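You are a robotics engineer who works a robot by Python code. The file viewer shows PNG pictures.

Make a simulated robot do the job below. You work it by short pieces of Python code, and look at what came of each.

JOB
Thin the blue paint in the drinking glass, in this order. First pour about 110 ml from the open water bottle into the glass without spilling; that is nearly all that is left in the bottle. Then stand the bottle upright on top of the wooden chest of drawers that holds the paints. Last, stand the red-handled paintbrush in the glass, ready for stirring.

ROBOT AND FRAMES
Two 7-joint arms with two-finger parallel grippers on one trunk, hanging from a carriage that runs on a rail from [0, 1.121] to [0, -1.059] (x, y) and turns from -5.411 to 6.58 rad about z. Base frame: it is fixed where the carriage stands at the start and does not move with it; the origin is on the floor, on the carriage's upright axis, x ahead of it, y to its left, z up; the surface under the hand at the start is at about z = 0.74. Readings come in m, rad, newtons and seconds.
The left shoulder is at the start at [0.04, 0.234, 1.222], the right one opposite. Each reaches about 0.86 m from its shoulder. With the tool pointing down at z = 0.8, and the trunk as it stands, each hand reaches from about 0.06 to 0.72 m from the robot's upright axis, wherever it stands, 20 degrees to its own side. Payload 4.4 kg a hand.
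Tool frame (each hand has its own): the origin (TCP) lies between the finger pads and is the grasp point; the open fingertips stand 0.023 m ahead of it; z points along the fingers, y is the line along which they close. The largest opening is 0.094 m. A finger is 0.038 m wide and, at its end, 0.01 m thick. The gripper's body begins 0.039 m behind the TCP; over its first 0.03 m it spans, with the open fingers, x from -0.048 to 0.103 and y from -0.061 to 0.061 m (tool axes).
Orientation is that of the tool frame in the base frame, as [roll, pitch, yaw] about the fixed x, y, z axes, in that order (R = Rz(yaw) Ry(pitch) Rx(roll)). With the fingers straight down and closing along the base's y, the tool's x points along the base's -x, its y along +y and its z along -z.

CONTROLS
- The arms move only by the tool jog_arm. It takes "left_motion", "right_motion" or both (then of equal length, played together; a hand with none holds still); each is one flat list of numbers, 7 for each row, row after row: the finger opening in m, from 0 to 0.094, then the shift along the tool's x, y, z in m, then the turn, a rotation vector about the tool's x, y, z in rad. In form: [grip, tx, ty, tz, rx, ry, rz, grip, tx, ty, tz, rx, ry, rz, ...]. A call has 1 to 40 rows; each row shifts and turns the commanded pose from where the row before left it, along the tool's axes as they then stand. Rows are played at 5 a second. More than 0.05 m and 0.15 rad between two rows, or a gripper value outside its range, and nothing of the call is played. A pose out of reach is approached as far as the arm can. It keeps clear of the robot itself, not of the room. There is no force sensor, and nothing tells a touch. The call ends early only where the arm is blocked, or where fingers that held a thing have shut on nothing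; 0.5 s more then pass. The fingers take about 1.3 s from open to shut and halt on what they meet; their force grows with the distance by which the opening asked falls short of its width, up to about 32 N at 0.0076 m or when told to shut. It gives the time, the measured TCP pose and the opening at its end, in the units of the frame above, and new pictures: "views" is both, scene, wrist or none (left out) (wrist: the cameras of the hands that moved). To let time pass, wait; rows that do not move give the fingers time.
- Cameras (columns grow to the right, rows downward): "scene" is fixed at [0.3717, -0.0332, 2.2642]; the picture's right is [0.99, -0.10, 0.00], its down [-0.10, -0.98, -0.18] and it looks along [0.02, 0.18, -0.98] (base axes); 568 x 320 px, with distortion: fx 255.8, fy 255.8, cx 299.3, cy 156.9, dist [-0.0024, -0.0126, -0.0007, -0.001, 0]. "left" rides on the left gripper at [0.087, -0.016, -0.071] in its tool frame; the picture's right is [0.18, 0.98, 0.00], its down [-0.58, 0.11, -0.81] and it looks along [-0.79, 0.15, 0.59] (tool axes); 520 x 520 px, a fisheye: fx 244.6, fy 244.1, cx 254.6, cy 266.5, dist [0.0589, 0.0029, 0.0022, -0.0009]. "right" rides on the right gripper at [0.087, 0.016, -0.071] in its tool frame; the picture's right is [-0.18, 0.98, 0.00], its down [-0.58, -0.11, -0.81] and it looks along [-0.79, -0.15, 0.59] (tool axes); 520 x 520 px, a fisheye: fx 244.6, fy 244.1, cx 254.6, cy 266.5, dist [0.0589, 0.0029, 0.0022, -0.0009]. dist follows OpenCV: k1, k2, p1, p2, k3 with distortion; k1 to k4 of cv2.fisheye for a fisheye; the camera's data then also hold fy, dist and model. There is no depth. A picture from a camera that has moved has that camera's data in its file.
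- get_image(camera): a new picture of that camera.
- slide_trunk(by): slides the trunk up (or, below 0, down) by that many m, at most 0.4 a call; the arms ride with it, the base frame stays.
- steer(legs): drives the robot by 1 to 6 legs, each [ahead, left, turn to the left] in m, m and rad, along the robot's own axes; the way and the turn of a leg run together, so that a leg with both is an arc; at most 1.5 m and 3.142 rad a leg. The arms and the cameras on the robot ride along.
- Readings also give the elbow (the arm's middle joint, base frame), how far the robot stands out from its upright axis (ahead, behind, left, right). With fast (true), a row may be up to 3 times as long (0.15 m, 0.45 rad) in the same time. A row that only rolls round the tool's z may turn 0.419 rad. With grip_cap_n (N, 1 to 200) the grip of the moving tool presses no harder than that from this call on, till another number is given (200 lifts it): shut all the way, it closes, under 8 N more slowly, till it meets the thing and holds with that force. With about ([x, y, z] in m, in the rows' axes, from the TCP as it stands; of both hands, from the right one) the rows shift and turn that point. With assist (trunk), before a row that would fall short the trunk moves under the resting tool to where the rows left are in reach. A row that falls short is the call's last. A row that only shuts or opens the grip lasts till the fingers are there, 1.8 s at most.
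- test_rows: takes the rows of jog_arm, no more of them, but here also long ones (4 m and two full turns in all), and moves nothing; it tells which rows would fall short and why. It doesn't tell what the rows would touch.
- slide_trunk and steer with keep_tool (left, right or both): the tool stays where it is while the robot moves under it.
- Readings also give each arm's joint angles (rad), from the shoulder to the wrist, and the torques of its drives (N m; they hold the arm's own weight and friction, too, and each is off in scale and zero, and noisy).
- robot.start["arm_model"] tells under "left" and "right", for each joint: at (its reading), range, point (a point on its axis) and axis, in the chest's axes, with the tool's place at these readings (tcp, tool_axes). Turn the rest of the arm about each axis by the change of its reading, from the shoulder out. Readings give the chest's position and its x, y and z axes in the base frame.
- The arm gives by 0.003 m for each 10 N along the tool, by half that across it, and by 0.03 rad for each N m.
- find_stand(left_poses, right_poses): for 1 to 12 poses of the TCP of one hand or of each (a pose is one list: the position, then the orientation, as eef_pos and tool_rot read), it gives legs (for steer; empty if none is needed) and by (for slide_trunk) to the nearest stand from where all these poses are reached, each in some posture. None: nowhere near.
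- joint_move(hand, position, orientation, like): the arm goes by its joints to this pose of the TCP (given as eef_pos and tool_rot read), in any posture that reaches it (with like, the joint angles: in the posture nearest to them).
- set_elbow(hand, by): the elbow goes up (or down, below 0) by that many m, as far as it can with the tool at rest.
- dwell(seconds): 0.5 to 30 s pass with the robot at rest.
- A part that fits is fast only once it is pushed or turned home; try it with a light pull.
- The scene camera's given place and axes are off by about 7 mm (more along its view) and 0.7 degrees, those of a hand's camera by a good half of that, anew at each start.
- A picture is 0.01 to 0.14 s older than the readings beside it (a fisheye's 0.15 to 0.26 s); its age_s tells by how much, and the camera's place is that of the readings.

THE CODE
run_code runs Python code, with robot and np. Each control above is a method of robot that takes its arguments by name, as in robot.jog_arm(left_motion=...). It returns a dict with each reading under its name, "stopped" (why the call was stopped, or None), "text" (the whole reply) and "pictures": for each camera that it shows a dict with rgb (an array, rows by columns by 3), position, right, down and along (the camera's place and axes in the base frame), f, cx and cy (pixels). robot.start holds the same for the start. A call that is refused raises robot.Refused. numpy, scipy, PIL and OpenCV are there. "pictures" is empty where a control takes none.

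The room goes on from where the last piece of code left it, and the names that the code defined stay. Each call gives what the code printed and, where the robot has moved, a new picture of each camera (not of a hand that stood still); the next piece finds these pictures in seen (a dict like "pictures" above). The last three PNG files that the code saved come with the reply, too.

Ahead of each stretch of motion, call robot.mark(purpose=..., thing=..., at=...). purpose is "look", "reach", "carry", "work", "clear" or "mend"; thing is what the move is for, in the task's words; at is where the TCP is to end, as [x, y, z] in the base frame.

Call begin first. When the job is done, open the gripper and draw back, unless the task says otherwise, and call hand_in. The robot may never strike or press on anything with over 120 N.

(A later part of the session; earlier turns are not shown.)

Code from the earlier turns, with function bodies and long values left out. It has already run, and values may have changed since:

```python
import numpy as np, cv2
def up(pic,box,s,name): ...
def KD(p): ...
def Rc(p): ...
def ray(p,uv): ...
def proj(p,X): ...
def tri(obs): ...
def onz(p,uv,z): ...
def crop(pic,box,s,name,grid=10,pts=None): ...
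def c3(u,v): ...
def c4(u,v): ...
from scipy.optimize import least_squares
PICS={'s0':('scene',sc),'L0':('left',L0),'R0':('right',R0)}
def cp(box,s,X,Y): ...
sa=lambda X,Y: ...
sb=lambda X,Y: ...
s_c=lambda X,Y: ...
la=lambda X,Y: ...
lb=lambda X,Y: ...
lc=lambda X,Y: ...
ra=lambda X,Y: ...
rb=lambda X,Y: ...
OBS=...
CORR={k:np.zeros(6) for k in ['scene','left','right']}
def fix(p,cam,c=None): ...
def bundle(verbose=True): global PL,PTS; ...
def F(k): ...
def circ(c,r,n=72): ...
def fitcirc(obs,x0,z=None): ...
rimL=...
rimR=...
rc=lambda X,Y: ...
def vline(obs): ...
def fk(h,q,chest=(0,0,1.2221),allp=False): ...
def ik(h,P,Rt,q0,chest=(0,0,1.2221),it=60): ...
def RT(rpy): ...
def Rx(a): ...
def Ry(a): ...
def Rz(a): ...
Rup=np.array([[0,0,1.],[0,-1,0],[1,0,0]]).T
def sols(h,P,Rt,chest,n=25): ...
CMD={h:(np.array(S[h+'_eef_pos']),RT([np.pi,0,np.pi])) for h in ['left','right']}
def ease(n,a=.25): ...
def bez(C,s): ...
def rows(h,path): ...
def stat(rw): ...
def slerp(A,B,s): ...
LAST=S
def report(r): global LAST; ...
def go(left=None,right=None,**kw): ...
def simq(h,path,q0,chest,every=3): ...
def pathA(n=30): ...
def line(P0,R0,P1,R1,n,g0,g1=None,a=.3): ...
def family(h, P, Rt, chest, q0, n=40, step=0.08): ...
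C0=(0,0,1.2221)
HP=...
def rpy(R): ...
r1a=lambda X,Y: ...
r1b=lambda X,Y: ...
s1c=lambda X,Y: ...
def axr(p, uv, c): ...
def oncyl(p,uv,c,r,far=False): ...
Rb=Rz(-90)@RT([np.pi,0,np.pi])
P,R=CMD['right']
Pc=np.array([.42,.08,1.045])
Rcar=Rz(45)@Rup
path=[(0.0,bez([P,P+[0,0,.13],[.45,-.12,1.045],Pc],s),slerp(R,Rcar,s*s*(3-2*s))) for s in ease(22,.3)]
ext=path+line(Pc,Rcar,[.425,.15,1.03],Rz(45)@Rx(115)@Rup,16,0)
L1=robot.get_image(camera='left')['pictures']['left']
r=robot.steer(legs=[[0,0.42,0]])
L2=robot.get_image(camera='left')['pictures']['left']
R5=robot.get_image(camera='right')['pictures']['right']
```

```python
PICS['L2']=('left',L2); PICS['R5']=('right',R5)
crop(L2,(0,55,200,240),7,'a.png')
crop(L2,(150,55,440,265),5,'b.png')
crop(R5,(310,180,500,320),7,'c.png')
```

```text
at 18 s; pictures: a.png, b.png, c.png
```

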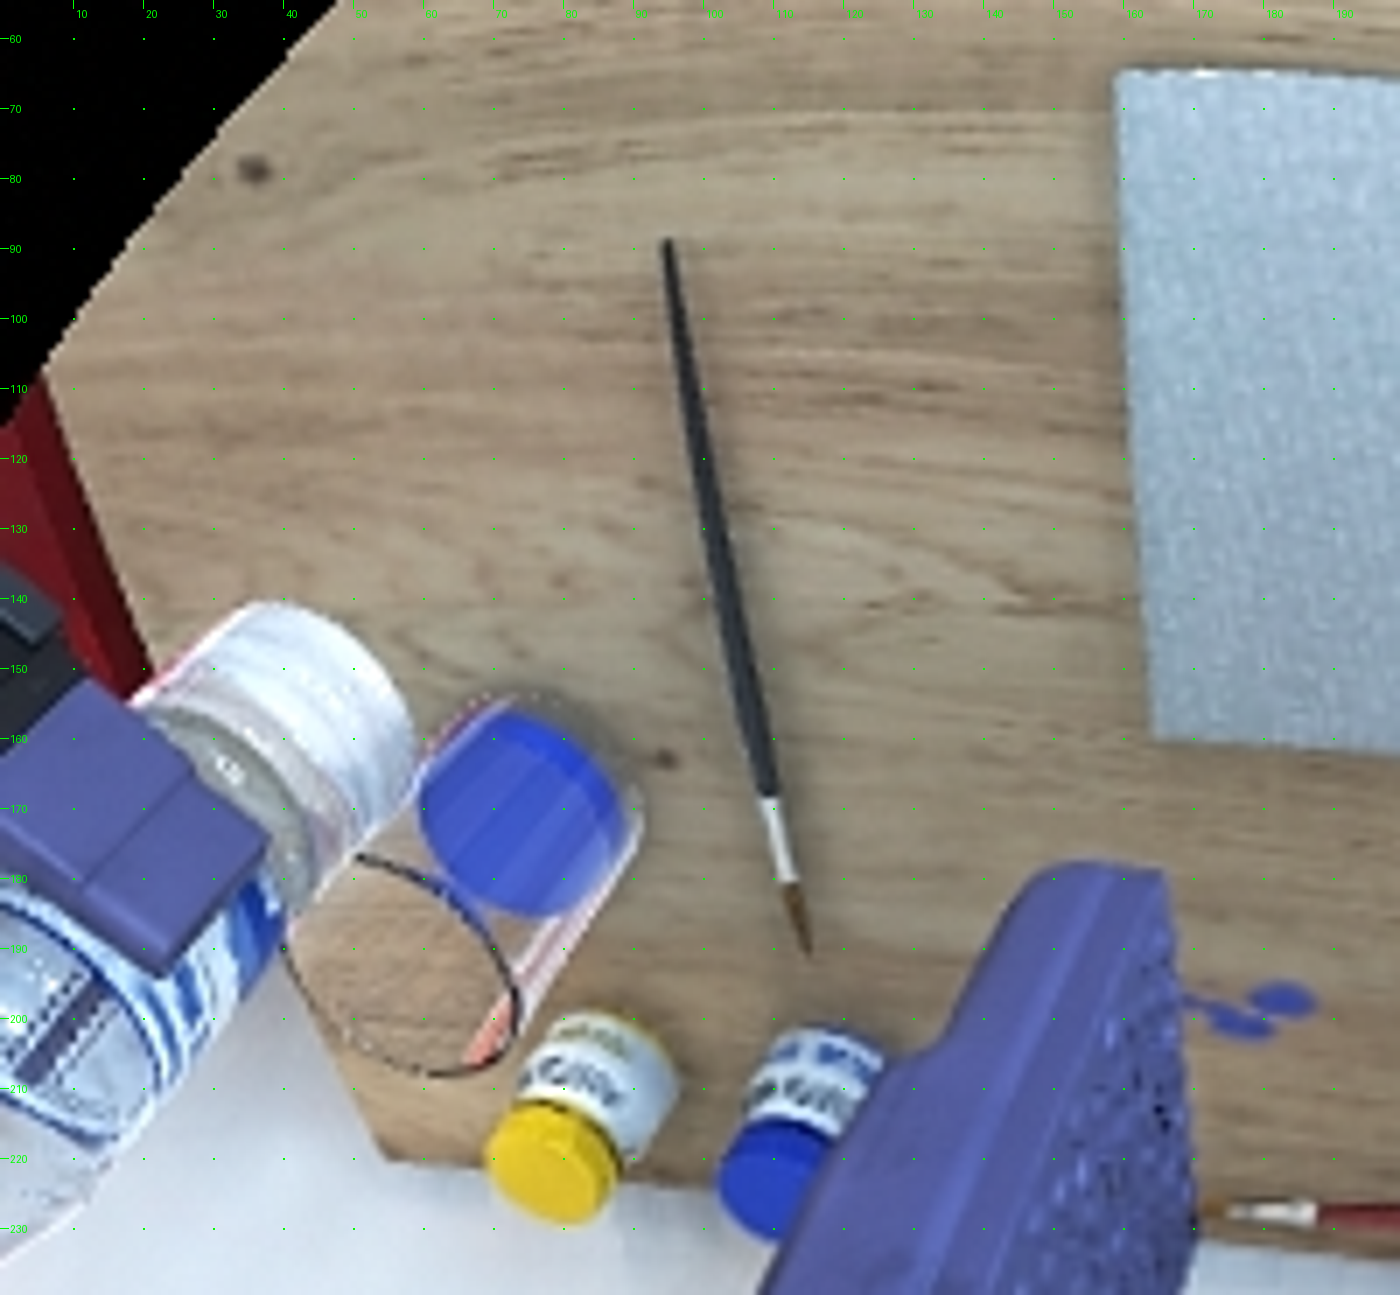

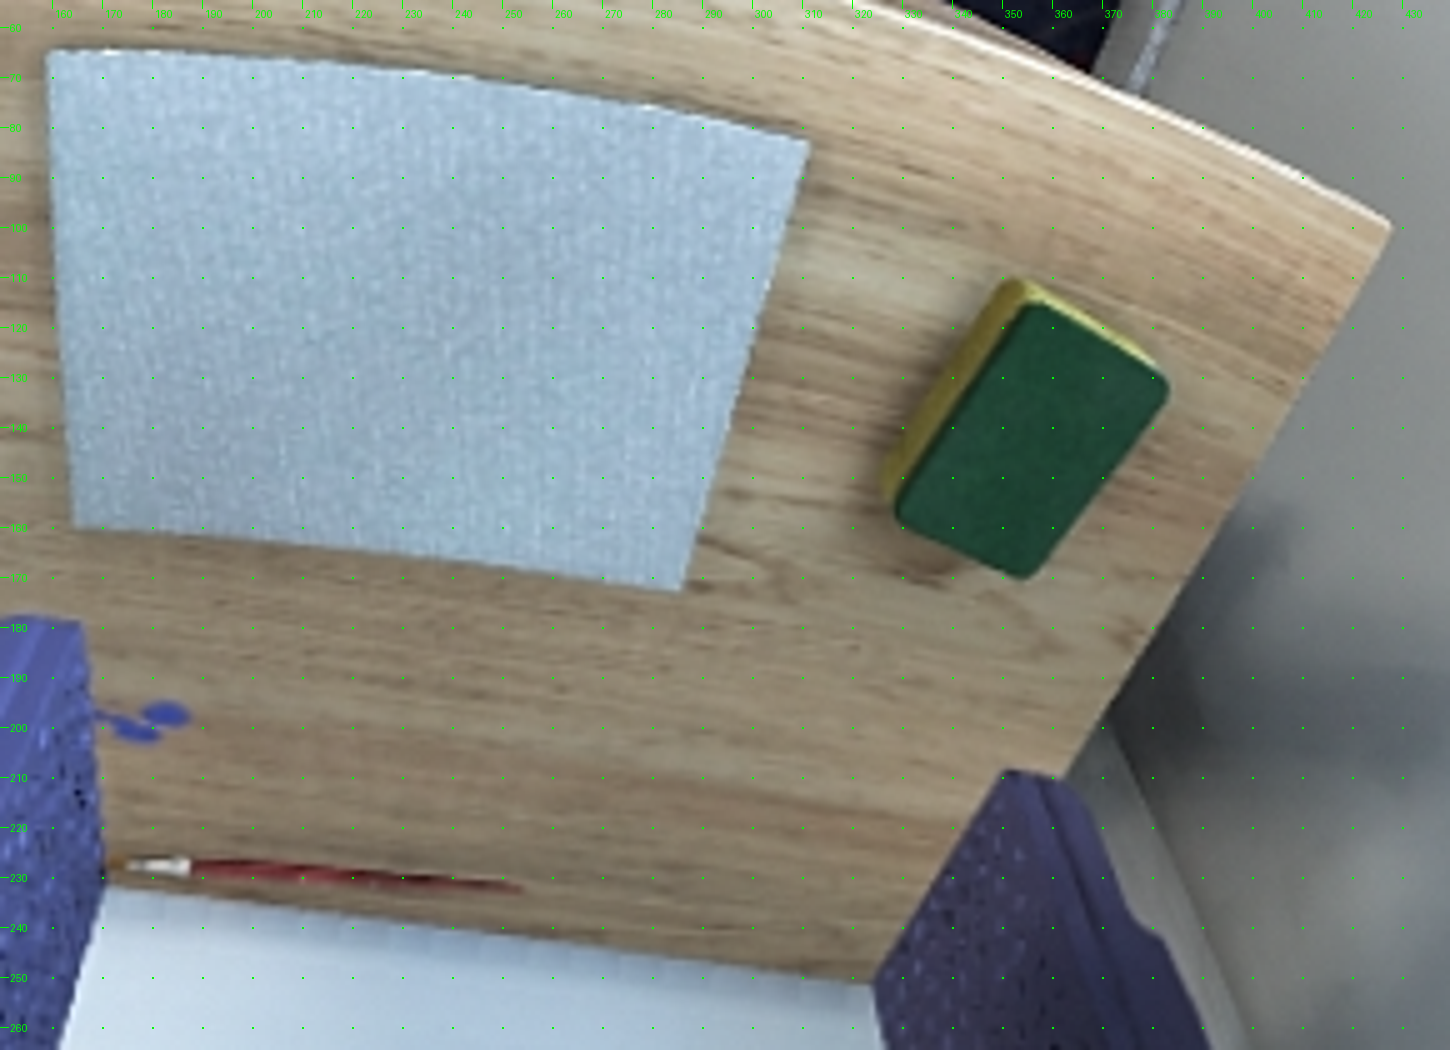

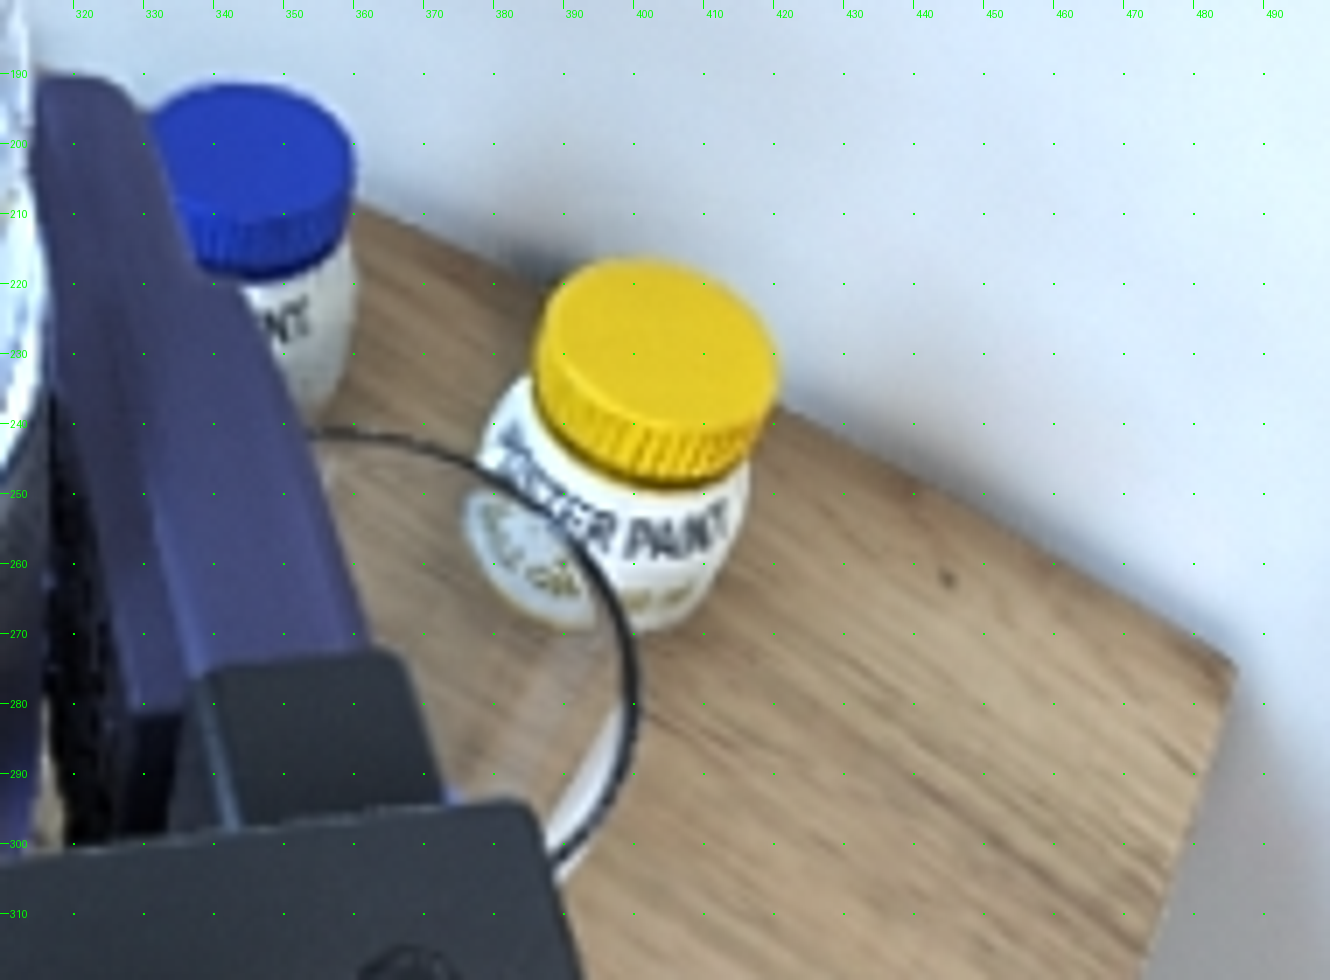

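```python
l2a=lambda X,Y:cp((0,55),7,X,Y); l2b=lambda X,Y:cp((150,55),5,X,Y); r5=lambda X,Y:cp((310,180),7,X,Y); r2b=lambda X,Y:cp((0,140),6,X,Y)
OBS['m1'][0]['R2']=r2b(240,82); OBS['m5'][0]['R2']=r2b(368,1018)
OBS['knot'][0]['L2']=l2a(254,170); OBS['bferr'][0]['L2']=l2a(791,881); OBS['bferr2'][0]['L2']=l2a(769,798); OBS['bferr2'][0].pop('s0')
OBS['cBR'][0]['L2']=l2a(386,1160); OBS['cBR'][0]['R5']=r5(1240,668)
OBS['ylid'][0]['L2']=l2a(546,1173); OBS['ylid'][0]['R5']=r5(660,341); OBS['blid'][0]['R5']=r5(250,152)
OBS['cl1'][0]['L2']=l2b(73,527); OBS['cl2'][0]['L2']=l2b(682,591); OBS['cl3'][0]['L2']=l2b(810,143)
OBS['cl4']=({'L2':l2b(46,51),'L0':lb(680,121)},'cloth')
OBS['knot2']=({'L2':l2a(665,760),'L0':lc(633,253)},'chest')
OBS['bend']=({'L2':l2a(667,240),'L0':lb(285,118)},None)
OBS['cFL']=({'L2':l2b(1394,225),'s0':sa(108,207)},'chest')
OBS['rend']=({'L2':l2b(523,889),'L0':lb(615,924)},None)
OBS['rferr']=({'L2':l2a(1315,1213),'R0':rb(845,922)},None)
bundle()
rimL2=[l2a(*u) for u in [(360,857),(430,882),(485,930),(516,995),(505,1050),(440,1075),(370,1055),(320,1010),(290,955)]]
rimR5=[r5(*u) for u in [(320,433),(420,445),(500,482),(580,550),(625,640),(630,730),(600,810),(560,858)]]
RIM={'L0':rimL,'R0':rimR,'L2':rimL2,'R5':rimR5}
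GL,e=fitcirc([(F(k),u) for k in RIM for u in RIM[k]],[.5,.47,.95,.04]); print('rim',GL,e)
PA={'L0':[lc(*u) for u in [(265,395),(320,440),(410,458),(500,437),(550,385)]],'R0':[rb(*u) for u in [(478,310),(465,380),(420,435),(350,455)]],'L2':[l2a(*u) for u in [(419,810),(430,850),(490,905),(540,918)]]}
print('paint',fitcirc([(F(k),u) for k in PA for u in PA[k]],[.5,.47,.89,.03]))
# bottle model
hs=np.linspace(0.001,.21,420); rr=np.interp(hs,[0,.006,.134,.145,.164,.184,.21],[.027,.0312,.0312,.0285,.022,.0118,.0112])
def vol_keep(th):
    th=np.radians(th); lev=.21*np.cos(th)-.0112*np.sin(th)
    a=np.clip((lev-hs*np.cos(th))/np.sin(th)/rr,-1,1)
    return (rr**2*(np.arccos(-a)+a*np.sqrt(1-a*a))).sum()*(hs[1]-hs[0])*1e6
print('total',(np.pi*rr**2).sum()*(hs[1]-hs[0])*1e6,'45mm',(np.pi*rr[hs<.045]**2).sum()*(hs[1]-hs[0])*1e6)
print([(t,round(float(vol_keep(t)),1)) for t in [80,85,88,90,91,92,94,96,98,100,102,105,110,115]])
```

```text
s0 rms 0.27 {'cFR': (-0.0, -0.9)}
L0 rms 0.21 {}
R0 rms 0.25 {}
R1 rms 0.35 {}
R2 rms 0.18 {}
L2 rms 0.18 {}
R5 rms 0.09 {}
{'scene': array([ 0.0011, -0.0047,  0.0178,  0.0101,  0.0046,  0.0014]), 'left': array([ 0.    ,  0.0032, -0.0007, -0.0065, -0.0006, -0.0057]), 'right': array([ 0.0038, -0.0017, -0.0028,  0.0025, -0.0027,  0.0062])}
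{'chest': 0.8494, 'cloth': 0.8546, 'lid': 0.9099, 'mini': 0.8786, 'table': 0.7395} [0.0023 0.0023 0.0023 0.0022 0.0025]
ylid [0.6288 0.4698 0.9102]
blid [0.6286 0.5583 0.9096]
cBR [0.6956 0.3305 0.8488]
cFR [0.2492 0.3311 0.8493]
cBL [0.6973 1.1265 0.8494]
cl1 [0.4846 0.6819 0.8548]
cl2 [0.4759 0.9206 0.8548]
cl3 [0.2985 0.9142 0.8547]
pp1 [0.3007 0.1524 0.7393]
pp2 [0.3125 0.0041 0.7395]
cap [ 0.4508 -0.1692  0.7506]
m1 [ 0.6502 -0.0044  0.8787]
m2 [ 0.5212 -0.0034  0.8787]
m3 [0.5208 0.1458 0.8785]
m4 [0.5205 0.1463 0.7399]
m5 [ 0.5216 -0.0039  0.7395]
bferr [0.544  0.5597 0.8559]
bferr2 [0.5125 0.5603 0.857 ]
knot [0.3195 0.4336 0.8498]
m6 [0.6503 0.1448 0.8785]
cl4 [0.3065 0.6755 0.8542]
knot2 [0.505  0.5232 0.8496]
bend [0.3476 0.5577 0.8519]
cFL [0.2508 1.1253 0.8494]
rend [0.6635 0.8925 0.8464]
rferr [0.667  0.7276 0.8573]
rim [0.5154 0.4765 0.9411 0.0392] 0.0027484427596098787
paint (array([0.5161, 0.4771, 0.8766, 0.0318]), np.float64(0.0018019338924862016))
total 504.1555648824722 45mm 133.95019778356908
[(80, 352.0), (85, 243.0), (88, 174.9), (90, 131.3), (91, 110.5), (92, 90.7), (94, 55.0), (96, 28.0), (98, 13.6), (100, 6.0), (102, 2.0), (105, 0.0), (110, 0.0), (115, 0.0)]
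at 18 s; pictures: none, as the robot has not moved
```

```python
P,R=CMD['left']; Pw=np.array([.57,.73,1.0]); Rw=Rz(-10)@Rx(-30)@Rb
path=[(.094,bez([P,[.50,.80,1.15],Pw],s),slerp(R,Rw,s)) for s in ease(17,.25)]
print(stat(rows('left',path))); t=robot.test_rows(left_motion=rows('left',path))['text']; print(t)
assert t.startswith('every row')
robot.mark(purpose='look',thing='level in the drinking glass, on the way to the red-handled paintbrush',at=Pw.tolist())
r=go(left=path)
```

```text
(17, np.float64(0.0256), np.float64(0.129))
every row is in reach
stopped None clock 22.4 robot [0.0027, 0.4173, 0.002] chest [-0.0009, 0.4198, 1.2231]
left [0.5704, 0.7325, 1.0005] dP [0.0004 0.0025 0.0005] dR [-0.0008 -0.0021  0.006 ] w 0.0942 
   q [0.941, 0.792, -0.75, 1.419, 1.597, -1.674, -1.265] elbow [0.2788, 0.9046, 1.0744] tq [18.11, 6.97, 8.35, 3.69, 0.41, 0.25, 0.05]
right [0.4192, 0.5001, 1.0457] dP [-0.0004  0.0022  0.0005] dR [ 0.0004 -0.      0.0028] w 0.0613 
   q [0.572, 0.342, -1.155, 2.197, -0.326, -0.782, -2.231] elbow [0.2487, 0.0872, 0.9247] tq [14.94, -1.26, 5.56, 7.41, -1.03, 0.59, 0.3]
at 22 s; pictures: scene, right, left
```

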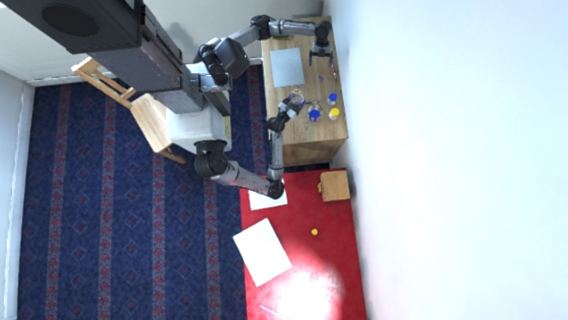

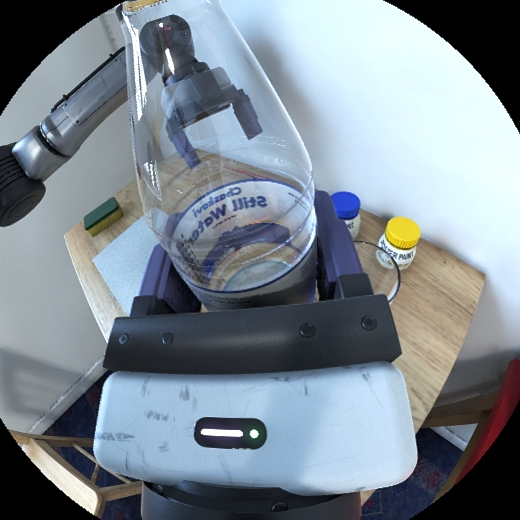

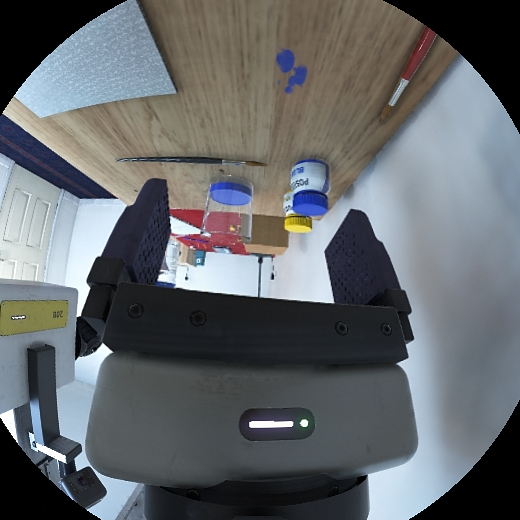

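```python
L3=seen['left']; R6=seen['right']; PICS['L3']=('left',L3)
crop(L3,(190,150,270,260),11,'a.png')
crop(L3,(100,20,460,250),4,'b.png',grid=20)
crop(R6,(110,0,290,190),6,'c.png',grid=20)
```

```text
at 22 s; pictures: a.png, b.png, c.png
```

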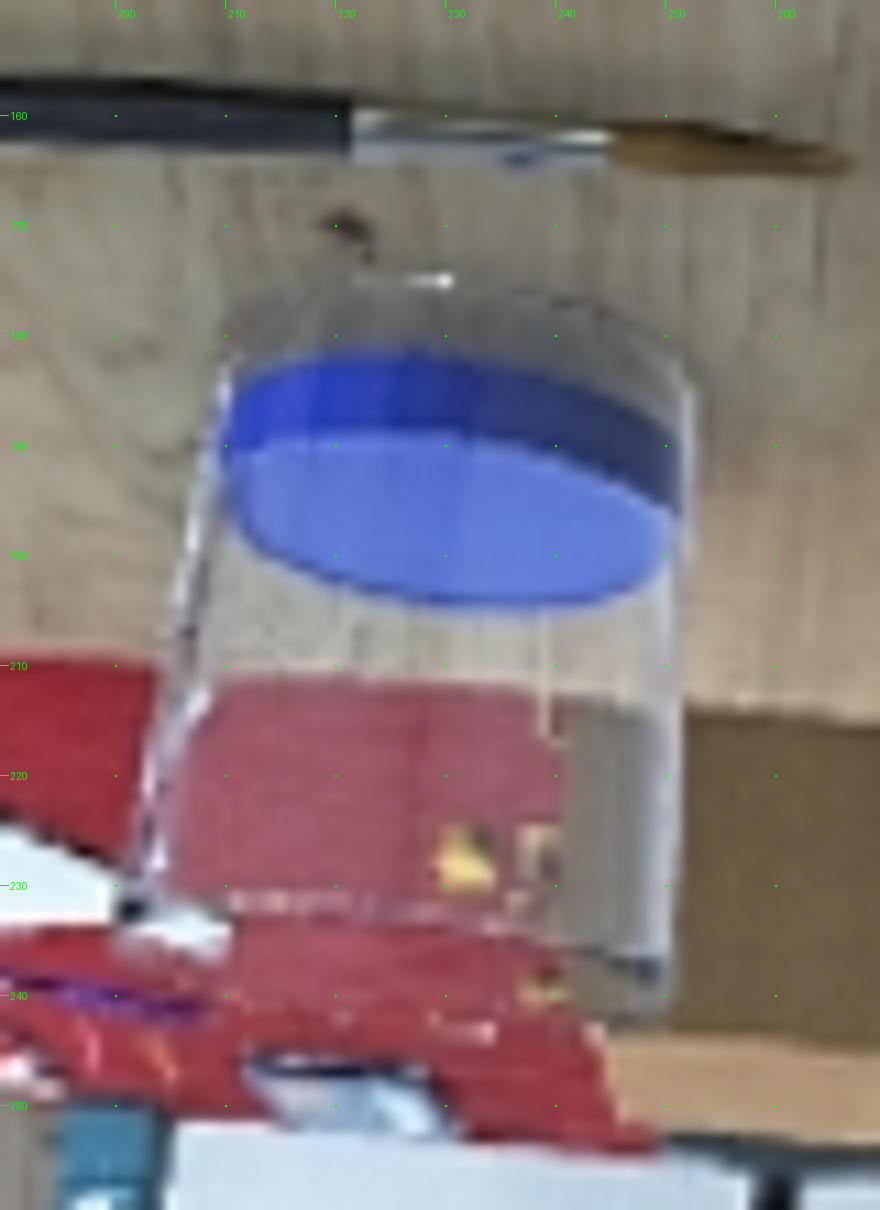

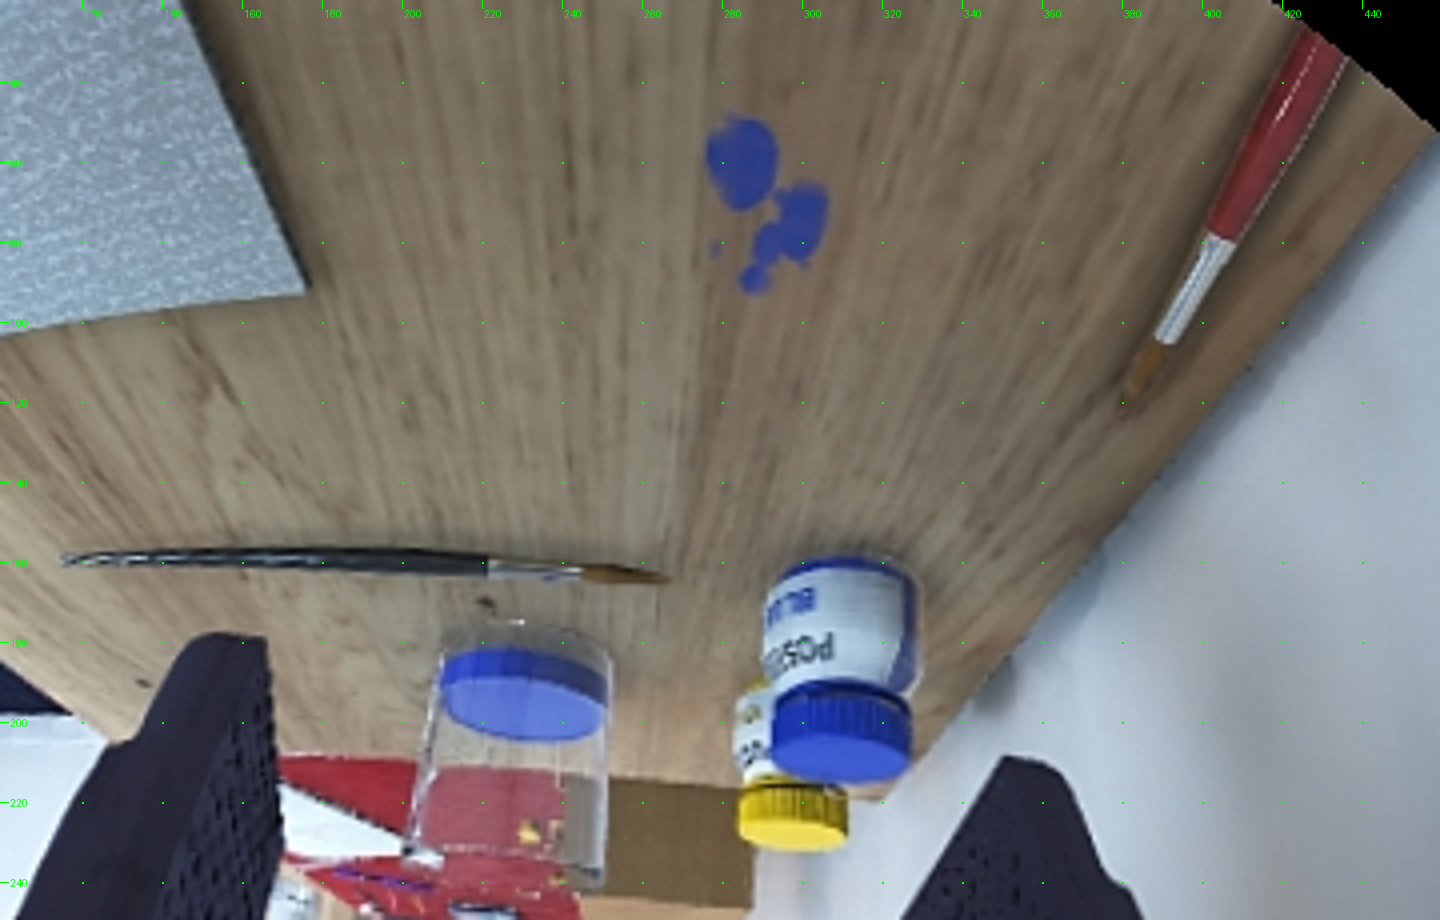

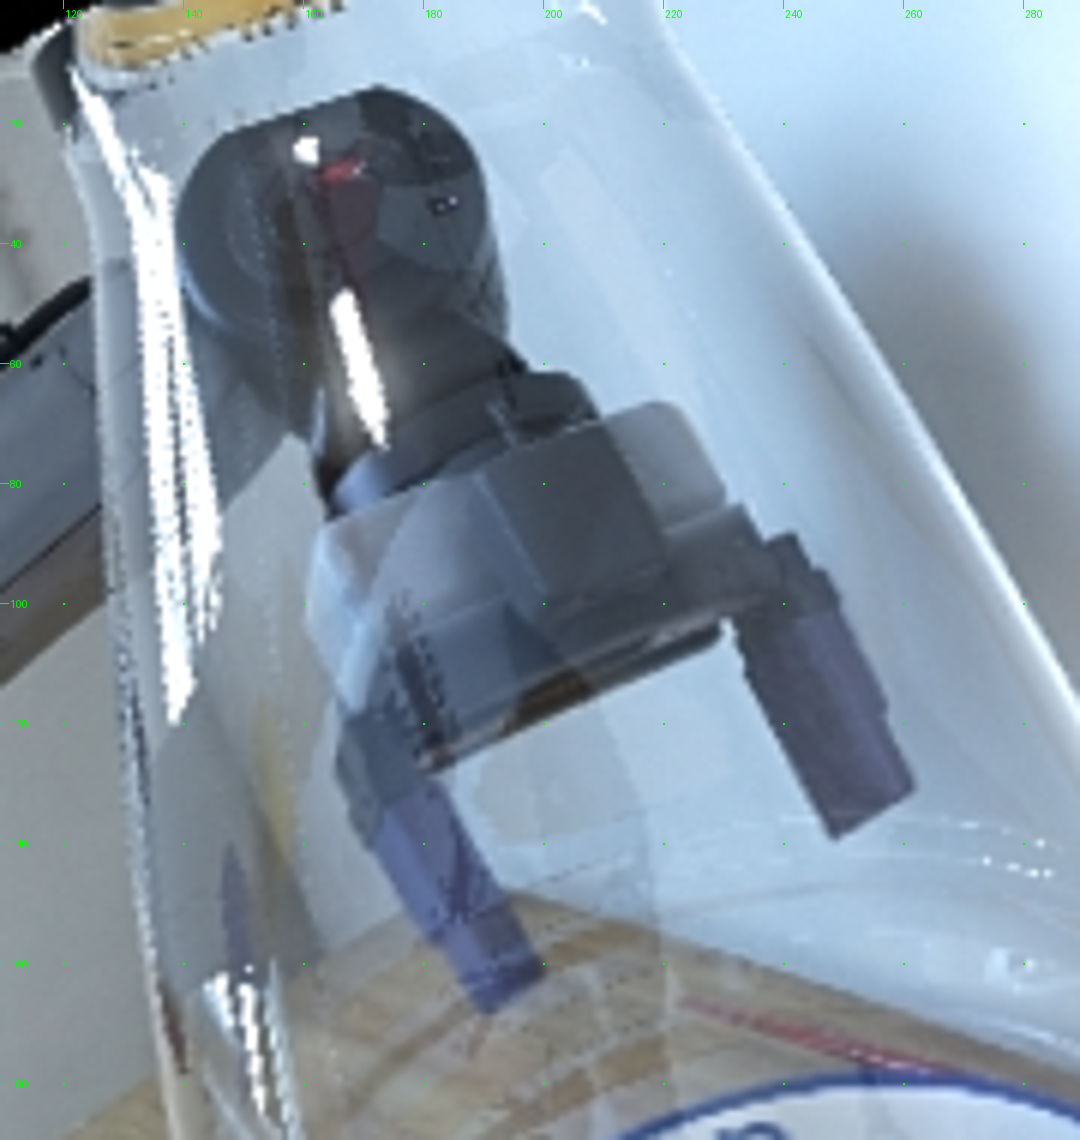

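```python
import inspect
l3a=lambda X,Y:cp((190,150),11,X,Y); l3b=lambda X,Y:cp((100,20),4,X,Y)
OBS['bferr'][0]['L3']=l3a(610,147); OBS['bferr2'][0]['L3']=l3a(353,135); OBS['knot2'][0]['L3']=l3a(345,227)
OBS['cl1'][0]['L3']=l3b(306,292); OBS['bend'][0]['L3']=l3b(62,562); OBS['knot'][0]['L3']=l3b(143,683)
OBS['cBR'][0]['L3']=l3b(884,800); OBS['ylid'][0]['L3']=l3b(792,835); OBS['blid'][0]['L3']=l3b(840,758)
OBS['rferr'][0]['L3']=l3b(1222,237); OBS['rferr2']=({'L3':l3b(1164,340),'R0':rb(772,922),'L2':l2a(1228,1212)},None)
OBS['rtip']=({'L3':l3b(1119,415),'R0':rb(700,922)},None)
OBS['spot']=({'L3':l3b(742,162),'L2':l2a(1281,1000)},'chest')
OBS.pop('rend')
EP={}
def bundle(verbose=True):
    global PTS,PL,EP
    names=list(OBS); planes=sorted({v[1] for v in OBS.values() if v[1]})
    X0=[tri([(fix(PICS[k][1],PICS[k][0]),uv) for k,uv in OBS[n][0].items()])[0] for n in names]
    z0=[np.mean([X0[i][2] for i,n in enumerate(names) if OBS[n][1]==pl]) for pl in planes]
    cams=list(CORR); hp=[k for k in PICS if PICS[k][0]!='scene']
    x0=np.concatenate([CORR[c] for c in cams]+[z0]+X0+[np.zeros(6*len(hp))])
    def unpack(x):
        C={c:x[6*i:6*i+6] for i,c in enumerate(cams)}; z=dict(zip(planes,x[18:18+len(planes)])); o=18+len(planes)
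        X=x[o:o+3*len(names)].reshape(-1,3); E=dict(zip(hp,x[o+3*len(names):].reshape(-1,6))); return C,z,X,E
    def res(x,rep=False):
        C,z,X,E=unpack(x); r=[]
        Fx={k:fix(p,c,C[c]+E.get(k,0)) for k,(c,p) in PICS.items()}
        for k in Fx:
            idx=[i for i,n in enumerate(names) if k in OBS[n][0]]
            if not idx: continue
            e=proj(Fx[k],X[idx])-np.array([OBS[names[i]][0][k] for i in idx]); r+=list(e.ravel()/0.4)
            if rep: print(k,'rms',np.sqrt((e**2).mean()).round(2),{names[i]:tuple(np.round(q,1).tolist()) for i,q in zip(idx,e) if abs(q).max()>0.8},E.get(k))
        for i,n in enumerate(names):
            if OBS[n][1]: r.append((X[i][2]-z[OBS[n][1]])/0.0005)
        for c in cams:
            s=(np.array([.005,.005,.012,.008,.008,.008]) if c=='scene' else np.array([.0025,.0025,.004,.0045,.0045,.0045]))
            r+=list(C[c]/s)
        for k in hp: r+=list(E[k]/np.array([.0009]*3+[.0015]*3))
        return np.array(r)
    s=least_squares(res,x0,loss='soft_l1',f_scale=2,x_scale=0.001)
    C,PL,X,E=unpack(s.x); CORR.update({k:v.copy() for k,v in C.items()}); PTS=dict(zip(names,X)); EP=E
    sd=np.sqrt(np.diag(np.linalg.inv(s.jac.T@s.jac)))
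    res(s.x,True); print(CORR); print({k:round(float(v),4) for k,v in PL.items()},sd[18:18+len(planes)])
    if verbose:
        for n in (names if verbose is True else verbose): print(n,PTS[n])
def F(k): return fix(PICS[k][1],PICS[k][0],CORR[PICS[k][0]]+EP.get(k,0))
bundle(['cBR','cBL','rferr','rferr2','rtip','bferr','bferr2','bend','ylid'])
RIM['L3']=[l3a(*u) for u in [(125,908),(280,901),(430,914),(560,945),(660,975),(480,1032),(340,1020)]]
GL,e=fitcirc([(F(k),u) for k in RIM for u in RIM[k] if k!='L3'],[.5,.47,.95,.04]); print('rim',GL,e)
PA['L3']=[l3a(*u) for u in [(223,465),(235,510),(280,560),(380,600),(520,613),(620,597),(668,555),(680,520),(620,478),(520,442),(400,428),(290,435)]]
def fitcirc_px(obs,x0):
    def res(x):
        r=[]
        for p,uvs in obs:
            c=proj(p,circ(x[:3],x[3],720))
            for uv in uvs:
                d=c-np.array(uv); i=np.argmin((d**2).sum(1)); t=c[(i+1)%720]-c[i-1]; t/=np.linalg.norm(t); r.append(d[i][0]*t[1]-d[i][1]*t[0])
        return r
    s=least_squares(res,x0,x_scale=.001,diff_step=1e-5); return s.x,np.sqrt(np.mean(s.fun**2))
GL,e=fitcirc_px([(F(k),RIM[k]) for k in RIM],GL); print('rim',GL,e)
PZ,e=fitcirc_px([(F(k),PA[k]) for k in PA],[.516,.477,.877,.032]); print('paint',PZ,e)
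print('floor',oncyl(F('L3'),l3a(420,352),GL,.031),'base',oncyl(F('L3'),l3a(430,278),GL,.034))
print([axr(F('L3'),l3a(*u),GL) for u in [(218,400),(180,560),(145,760),(120,900),(697,420),(690,600),(683,800),(673,980)]])
```

```text
s0 rms 0.27 {'cFR': (-0.1, -0.9)} None
L0 rms 0.29 {'m3': (0.1, 0.9), 'bferr': (0.8, -0.9)} [-0.0004  0.0001 -0.0002  0.0003 -0.0005 -0.0014]
R0 rms 0.22 {} [ 0.0002 -0.0002 -0.0003  0.0002  0.0002  0.0006]
R1 rms 0.31 {} [ 0.0005 -0.0006  0.0005  0.0003  0.0006  0.0005]
R2 rms 0.12 {} [-0.0003  0.0005 -0.0007 -0.0003 -0.0007 -0.0004]
L2 rms 0.21 {} [ 0.0003  0.0004 -0.0002 -0.0006  0.001   0.    ]
R5 rms 0.15 {} [-0.      0.0001  0.0004  0.     -0.0004 -0.0001]
L3 rms 0.29 {'cBR': (-0.8, 0.9)} [ 0.0002 -0.0004  0.0003 -0.0004 -0.0007  0.0007]
{'scene': array([ 0.0009, -0.0047,  0.0191,  0.0103,  0.0047,  0.0011]), 'left': array([ 0.0012,  0.0011, -0.0009, -0.0091, -0.0017, -0.0063]), 'right': array([ 0.0035, -0.0018, -0.0028,  0.0022, -0.0023,  0.0061])}
{'chest': 0.8486, 'cloth': 0.8528, 'lid': 0.9106, 'mini': 0.8784, 'table': 0.7393} [0.0013 0.0014 0.0013 0.0013 0.0016]
cBR [0.6964 0.331  0.8479]
cBL [0.6969 1.1269 0.8485]
rferr [0.6674 0.7283 0.8575]
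rferr2 [0.67   0.6975 0.8568]
rtip [0.6723 0.6693 0.8552]
bferr [0.5426 0.5604 0.8557]
bferr2 [0.5116 0.5609 0.8564]
bend [0.3473 0.5578 0.851 ]
ylid [0.6277 0.4701 0.9109]
rim [0.5152 0.4771 0.9404 0.0393] 0.002710289514249259
rim [0.5151 0.477  0.94   0.0393] 0.3947905995754236
paint [0.5161 0.4777 0.8725 0.034 ] 0.46917829043919856
floor [0.5137 0.508  0.8594] base [0.5141 0.511  0.8494]
[(np.float64(0.0351), np.float64(0.8584)), (np.float64(0.0369), np.float64(0.8841)), (np.float64(0.0376), np.float64(0.9144)), (np.float64(0.0383), np.float64(0.935)), (np.float64(0.0352), np.float64(0.8515)), (np.float64(0.0371), np.float64(0.8802)), (np.float64(0.0391), np.float64(0.9106)), (np.float64(0.0403), np.float64(0.937))]
at 22 s; pictures: none, as the robot has not moved
```

```python
GC=np.array([.5155,.4773,.940]); dpour=np.array([np.sin(np.pi/4),-np.cos(np.pi/4),0]); LIP=np.array([.121,.012,.003]); LOFF=np.zeros(3)
def pourpose(th):
    R=Rz(45)@Rx(th)@Rup
    z=np.interp(th,[60,72,80,90,100,120],[1.0,.982,.969,.961,.959,.959])
    lip=np.array([GC[0],GC[1],z])-.013*dpour+LOFF
    return lip-R@LIP,R
P,R=CMD['right']; P72,R72=pourpose(72)
path=[(0.0,bez([P,[P72[0],P72[1]-.01,1.02],P72],s),slerp(R,R72,s)) for s in ease(18,.35)]
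BP=np.array([[h-.089,r_*np.cos(a),.003+r_*np.sin(a)] for h,r_ in [(0,.032),(.05,.032),(.1,.032),(.135,.032),(.165,.023),(.19,.017),(.21,.013)] for a in np.linspace(0,6.28,12)])
def clear(path):
    out=[]
    for g,p,R in path:
        W=p+np.concatenate([BP,HP])@R.T; rad=np.linalg.norm(W[:,:2]-GC[:2],axis=1)
        out.append((np.hypot(np.maximum(0,rad-.04),np.maximum(0,W[:,2]-GC[2])).min(),W[:,2].min()))
    return np.array(out).min(0)
ext=path+[(0.0,*pourpose(t)) for t in range(75,116,4)]
print(P72,stat(rows('right',path)),clear(ext)); t=robot.test_rows(right_motion=rows('right',ext))['text']; print(t)
assert t.startswith('every row') and clear(ext)[0]>.008
robot.mark(purpose='work',thing='pour from the open water bottle into the drinking glass',at=pourpose(97)[0].tolist())
r=go(right=path)
L4=robot.get_image(camera='left')['pictures']['left']
def toolpose(h,r=None):
    r=r or LAST; return np.array(r[h+'_eef_pos']),RT(r[h+'_tool_rot'])
def mouthpts(r=None):
    p,R=toolpose('right',r); a=np.linspace(0,2*np.pi,16,endpoint=False)
    return p+np.stack([.121+0*a,.0128*np.cos(a),.003+.0128*np.sin(a)],1)@R.T
crop(L4,(130,150,290,300),7,'a.png',pts=np.concatenate([proj(fix(L4,'left'),mouthpts()),proj(fix(L4,'left'),circ(GC,.0393,24))]))
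```

```text
[0.4202 0.5684 0.956 ] (18, np.float64(0.0087), np.float64(0.094)) [0.0046 0.8832]
every row is in reach
Traceback (most recent call last):
  File "code27", line 19, in <module>
    assert t.startswith('every row') and clear(ext)[0]>.008
           ^^^^^^^^^^^^^^^^^^^^^^^^^^^^^^^^^^^^^^^^^^^^^^^^
AssertionError
at 22 s; pictures: scene
```

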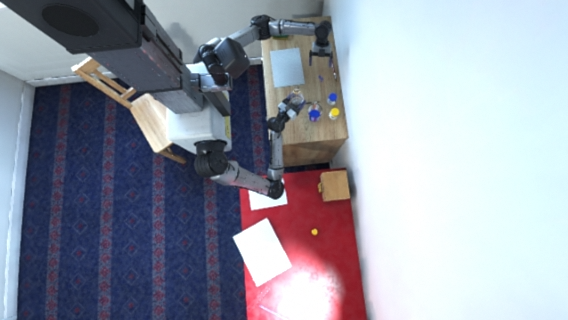

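```python
HPbox=HP.copy()
CAMP=np.array([[.095+a,.016+b,-.075+c] for a in(-.025,.025) for b in(-.025,.025) for c in(-.025,.025)])
BODY=np.array([[x,y,z] for x in(-.019,.019) for y in(-.046,.046) for z in(.023,-.01)]+[[x,y,-.039] for x in(-.048,.048) for y in(-.061,0,.061)])
for nm,HP in [('bottle only',BP[:1]),('camera',CAMP),('body',BODY),('whole box',HPbox)]: print(nm,clear(ext))
HP=np.concatenate([CAMP,BODY])
```

```text
bottle only [0.0161 0.8981]
camera [0.0138 0.8981]
body [0.0161 0.8832]
whole box [0.0046 0.8832]
at 22 s; pictures: none, as the robot has not moved
```

```python
robot.mark(purpose='work',thing='pour from the open water bottle into the drinking glass',at=pourpose(97)[0].tolist())
r=go(right=path)
L4=robot.get_image(camera='left')['pictures']['left']
def toolpose(h,r=None):
    r=r or LAST; return np.array(r[h+'_eef_pos']),RT(r[h+'_tool_rot'])
def mouthpts(r=None):
    p,R=toolpose('right',r); a=np.linspace(0,2*np.pi,16,endpoint=False)
    return p+np.stack([.121+0*a,.0128*np.cos(a),.003+.0128*np.sin(a)],1)@R.T
crop(L4,(130,150,290,300),7,'a.png',pts=np.concatenate([proj(fix(L4,'left'),mouthpts()),proj(fix(L4,'left'),circ(GC,.0393,24))]))
```

```text
stopped None clock 26.2 robot [0.0027, 0.4173, 0.002] chest [-0.0007, 0.4197, 1.2227]
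left [0.5705, 0.7325, 1.0009] dP [0.0005 0.0025 0.0009] dR [-0.0008 -0.0021  0.006 ] w 0.0942 
   q [0.942, 0.792, -0.749, 1.421, 1.597, -1.674, -1.262] elbow [0.2788, 0.9046, 1.0744] tq [17.73, 6.51, 8.22, 3.24, 0.44, 0.2, -0.03]
right [0.4196, 0.5705, 0.956] dP [-0.0006  0.0021 -0.    ] dR [-0.0036 -0.0047  0.0046] w 0.0612 
   q [0.133, -0.016, -0.859, 1.885, -0.166, -0.424, -1.649] elbow [0.1091, 0.2122, 0.8559] tq [10.79, -6.96, 0.16, 9.5, -0.51, 0.98, 0.35]
at 26 s; pictures: scene, right, a.png
```

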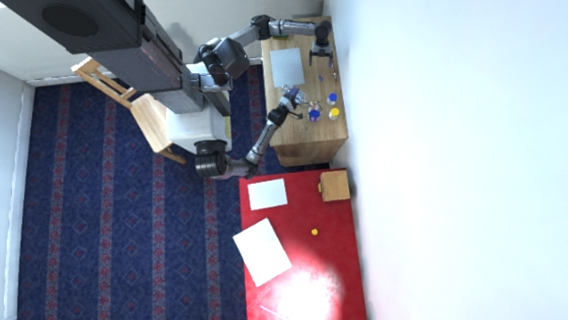

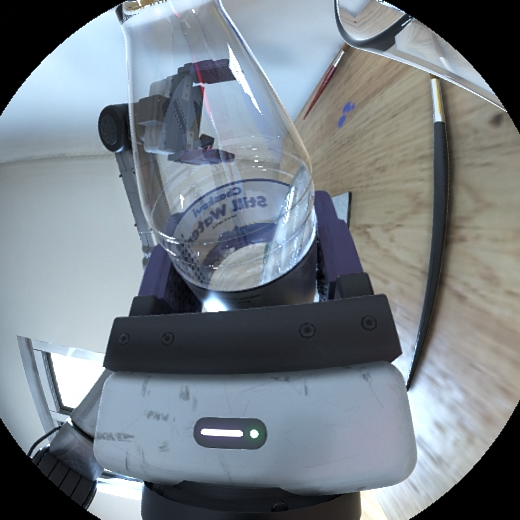

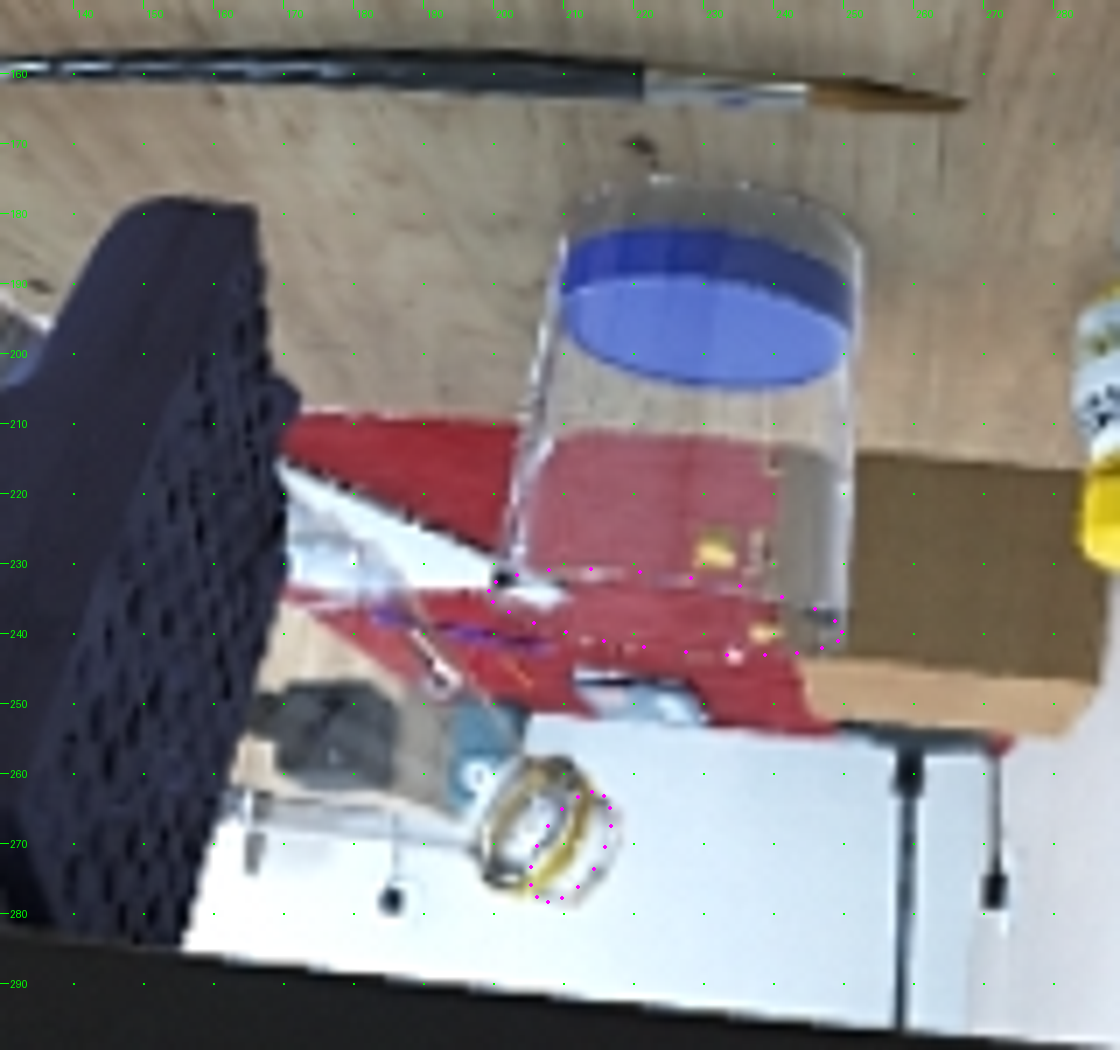

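```python
def tilt(a,b,n,aa=.35): return [(0.0,*pourpose(a+(b-a)*s)) for s in ease(n,aa)]
def rin(z): return .034+.06*(z-.8725)
def vol(z): 
    r0,r1=rin(.8725),rin(z); return np.pi*(z-.8725)*(r0*r0+r0*r1+r1*r1)/3*1e6
def faredge(pic):
    im=pic['rgb'].astype(float); b=im[...,2]-(im[...,0]+im[...,1])/2; out=[]
    for u in range(224,235):
        col=b[185:240,u]; i=np.where(col>35)[0].max(); hi=np.median(col[i-4:i-1]); lo=np.median(col[i+2:i+4]); th=(hi+lo)/2
        j=np.where(col[:i+3]>th)[0].max(); out.append((u,185+j+(col[j]-th)/(col[j]-col[j+1])))
    return out
def level(pic):
    zs=[]
    for uv in faredge(pic):
        z=.88
        for i in range(5): z=oncyl(F('L3'),uv,PZ,rin(z),True)[2]
        zs.append(z)
    return np.median(zs)
Z0=level(L4); print(Z0,level(L3))
def look(name='a.png'):
    p=robot.get_image(camera='left')['pictures']['left']; z=level(p)-Z0+.8725
    print('level',round(z,4),'ml',round(vol(z),1)); crop(p,(160,160,280,280),8,name); return p
ths=72+19*np.array([.03,.10,.21,.34,.47,.59,.69,.77,.84,.89,.93,.96,.985,1])
r=go(right=[(0.0,*pourpose(t)) for t in ths])
L5=look()
```

```text
0.8735354961512687 0.8734633039889637
stopped None clock 29.5 robot [0.0027, 0.4173, 0.002] chest [-0.0007, 0.4192, 1.2224]
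left [0.5703, 0.7326, 1.0006] dP [0.0003 0.0026 0.0006] dR [-0.0008 -0.0021  0.006 ] w 0.0942 
   q [0.942, 0.792, -0.75, 1.421, 1.597, -1.674, -1.262] elbow [0.2788, 0.9046, 1.0744] tq [17.87, 6.54, 8.35, 3.44, 0.45, 0.17, 0.01]
right [0.4182, 0.5725, 0.9753] dP [-0.0006  0.0027  0.0004] dR [ 0.0024 -0.0002 -0.0026] w 0.0612 
   q [0.087, -0.08, -0.799, 1.927, -0.047, -0.473, -1.503] elbow [0.0952, 0.2381, 0.8509] tq [10.2, -8.4, -0.6, 9.84, -0.46, 0.96, 0.27]
level 0.8723 ml -0.9
at 30 s; pictures: scene, right, a.png
```

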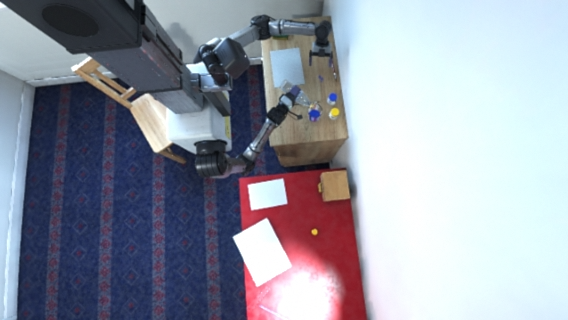

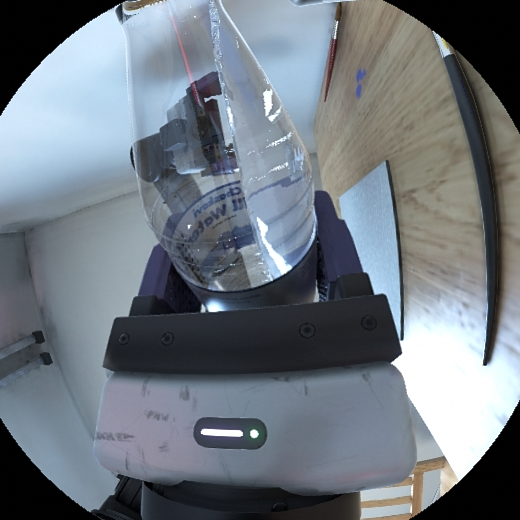

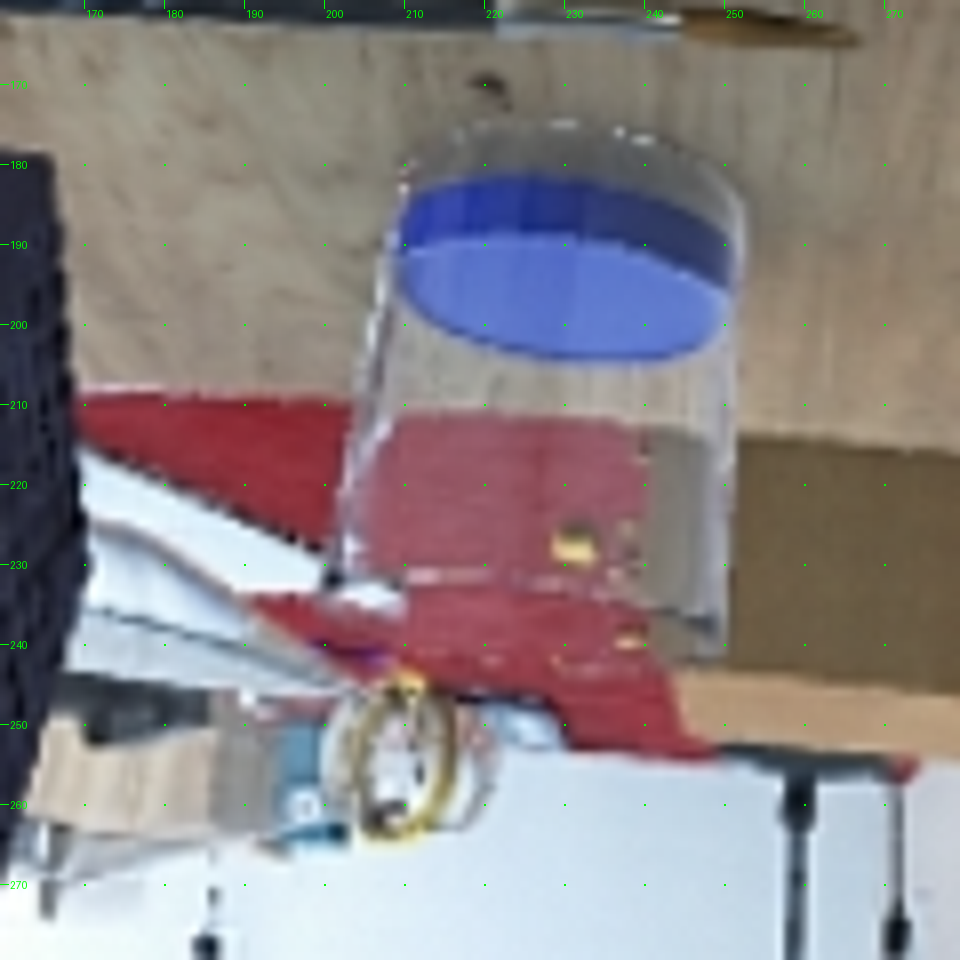

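```python
r=go(right=tilt(91,95,10,.15))
L6=look()
```

```text
stopped None clock 32.2 robot [0.0027, 0.4173, 0.002] chest [-0.0007, 0.4193, 1.2224]
left [0.5703, 0.7326, 1.0006] dP [0.0003 0.0026 0.0006] dR [-0.0008 -0.0021  0.006 ] w 0.0942 
   q [0.942, 0.792, -0.75, 1.421, 1.597, -1.674, -1.262] elbow [0.2788, 0.9046, 1.0744] tq [17.85, 6.48, 8.4, 3.44, 0.48, 0.19, 0.01]
right [0.4181, 0.5707, 0.9833] dP [-0.0016  0.0018  0.0008] dR [ 0.0004 -0.0036 -0.0028] w 0.0613 
   q [0.082, -0.094, -0.787, 1.941, -0.023, -0.49, -1.473] elbow [0.0933, 0.2437, 0.8538] tq [9.51, -8.44, -0.56, 9.46, -0.43, 0.96, 0.27]
level 0.8502 ml -77.8
at 32 s; pictures: scene, right, a.png
```

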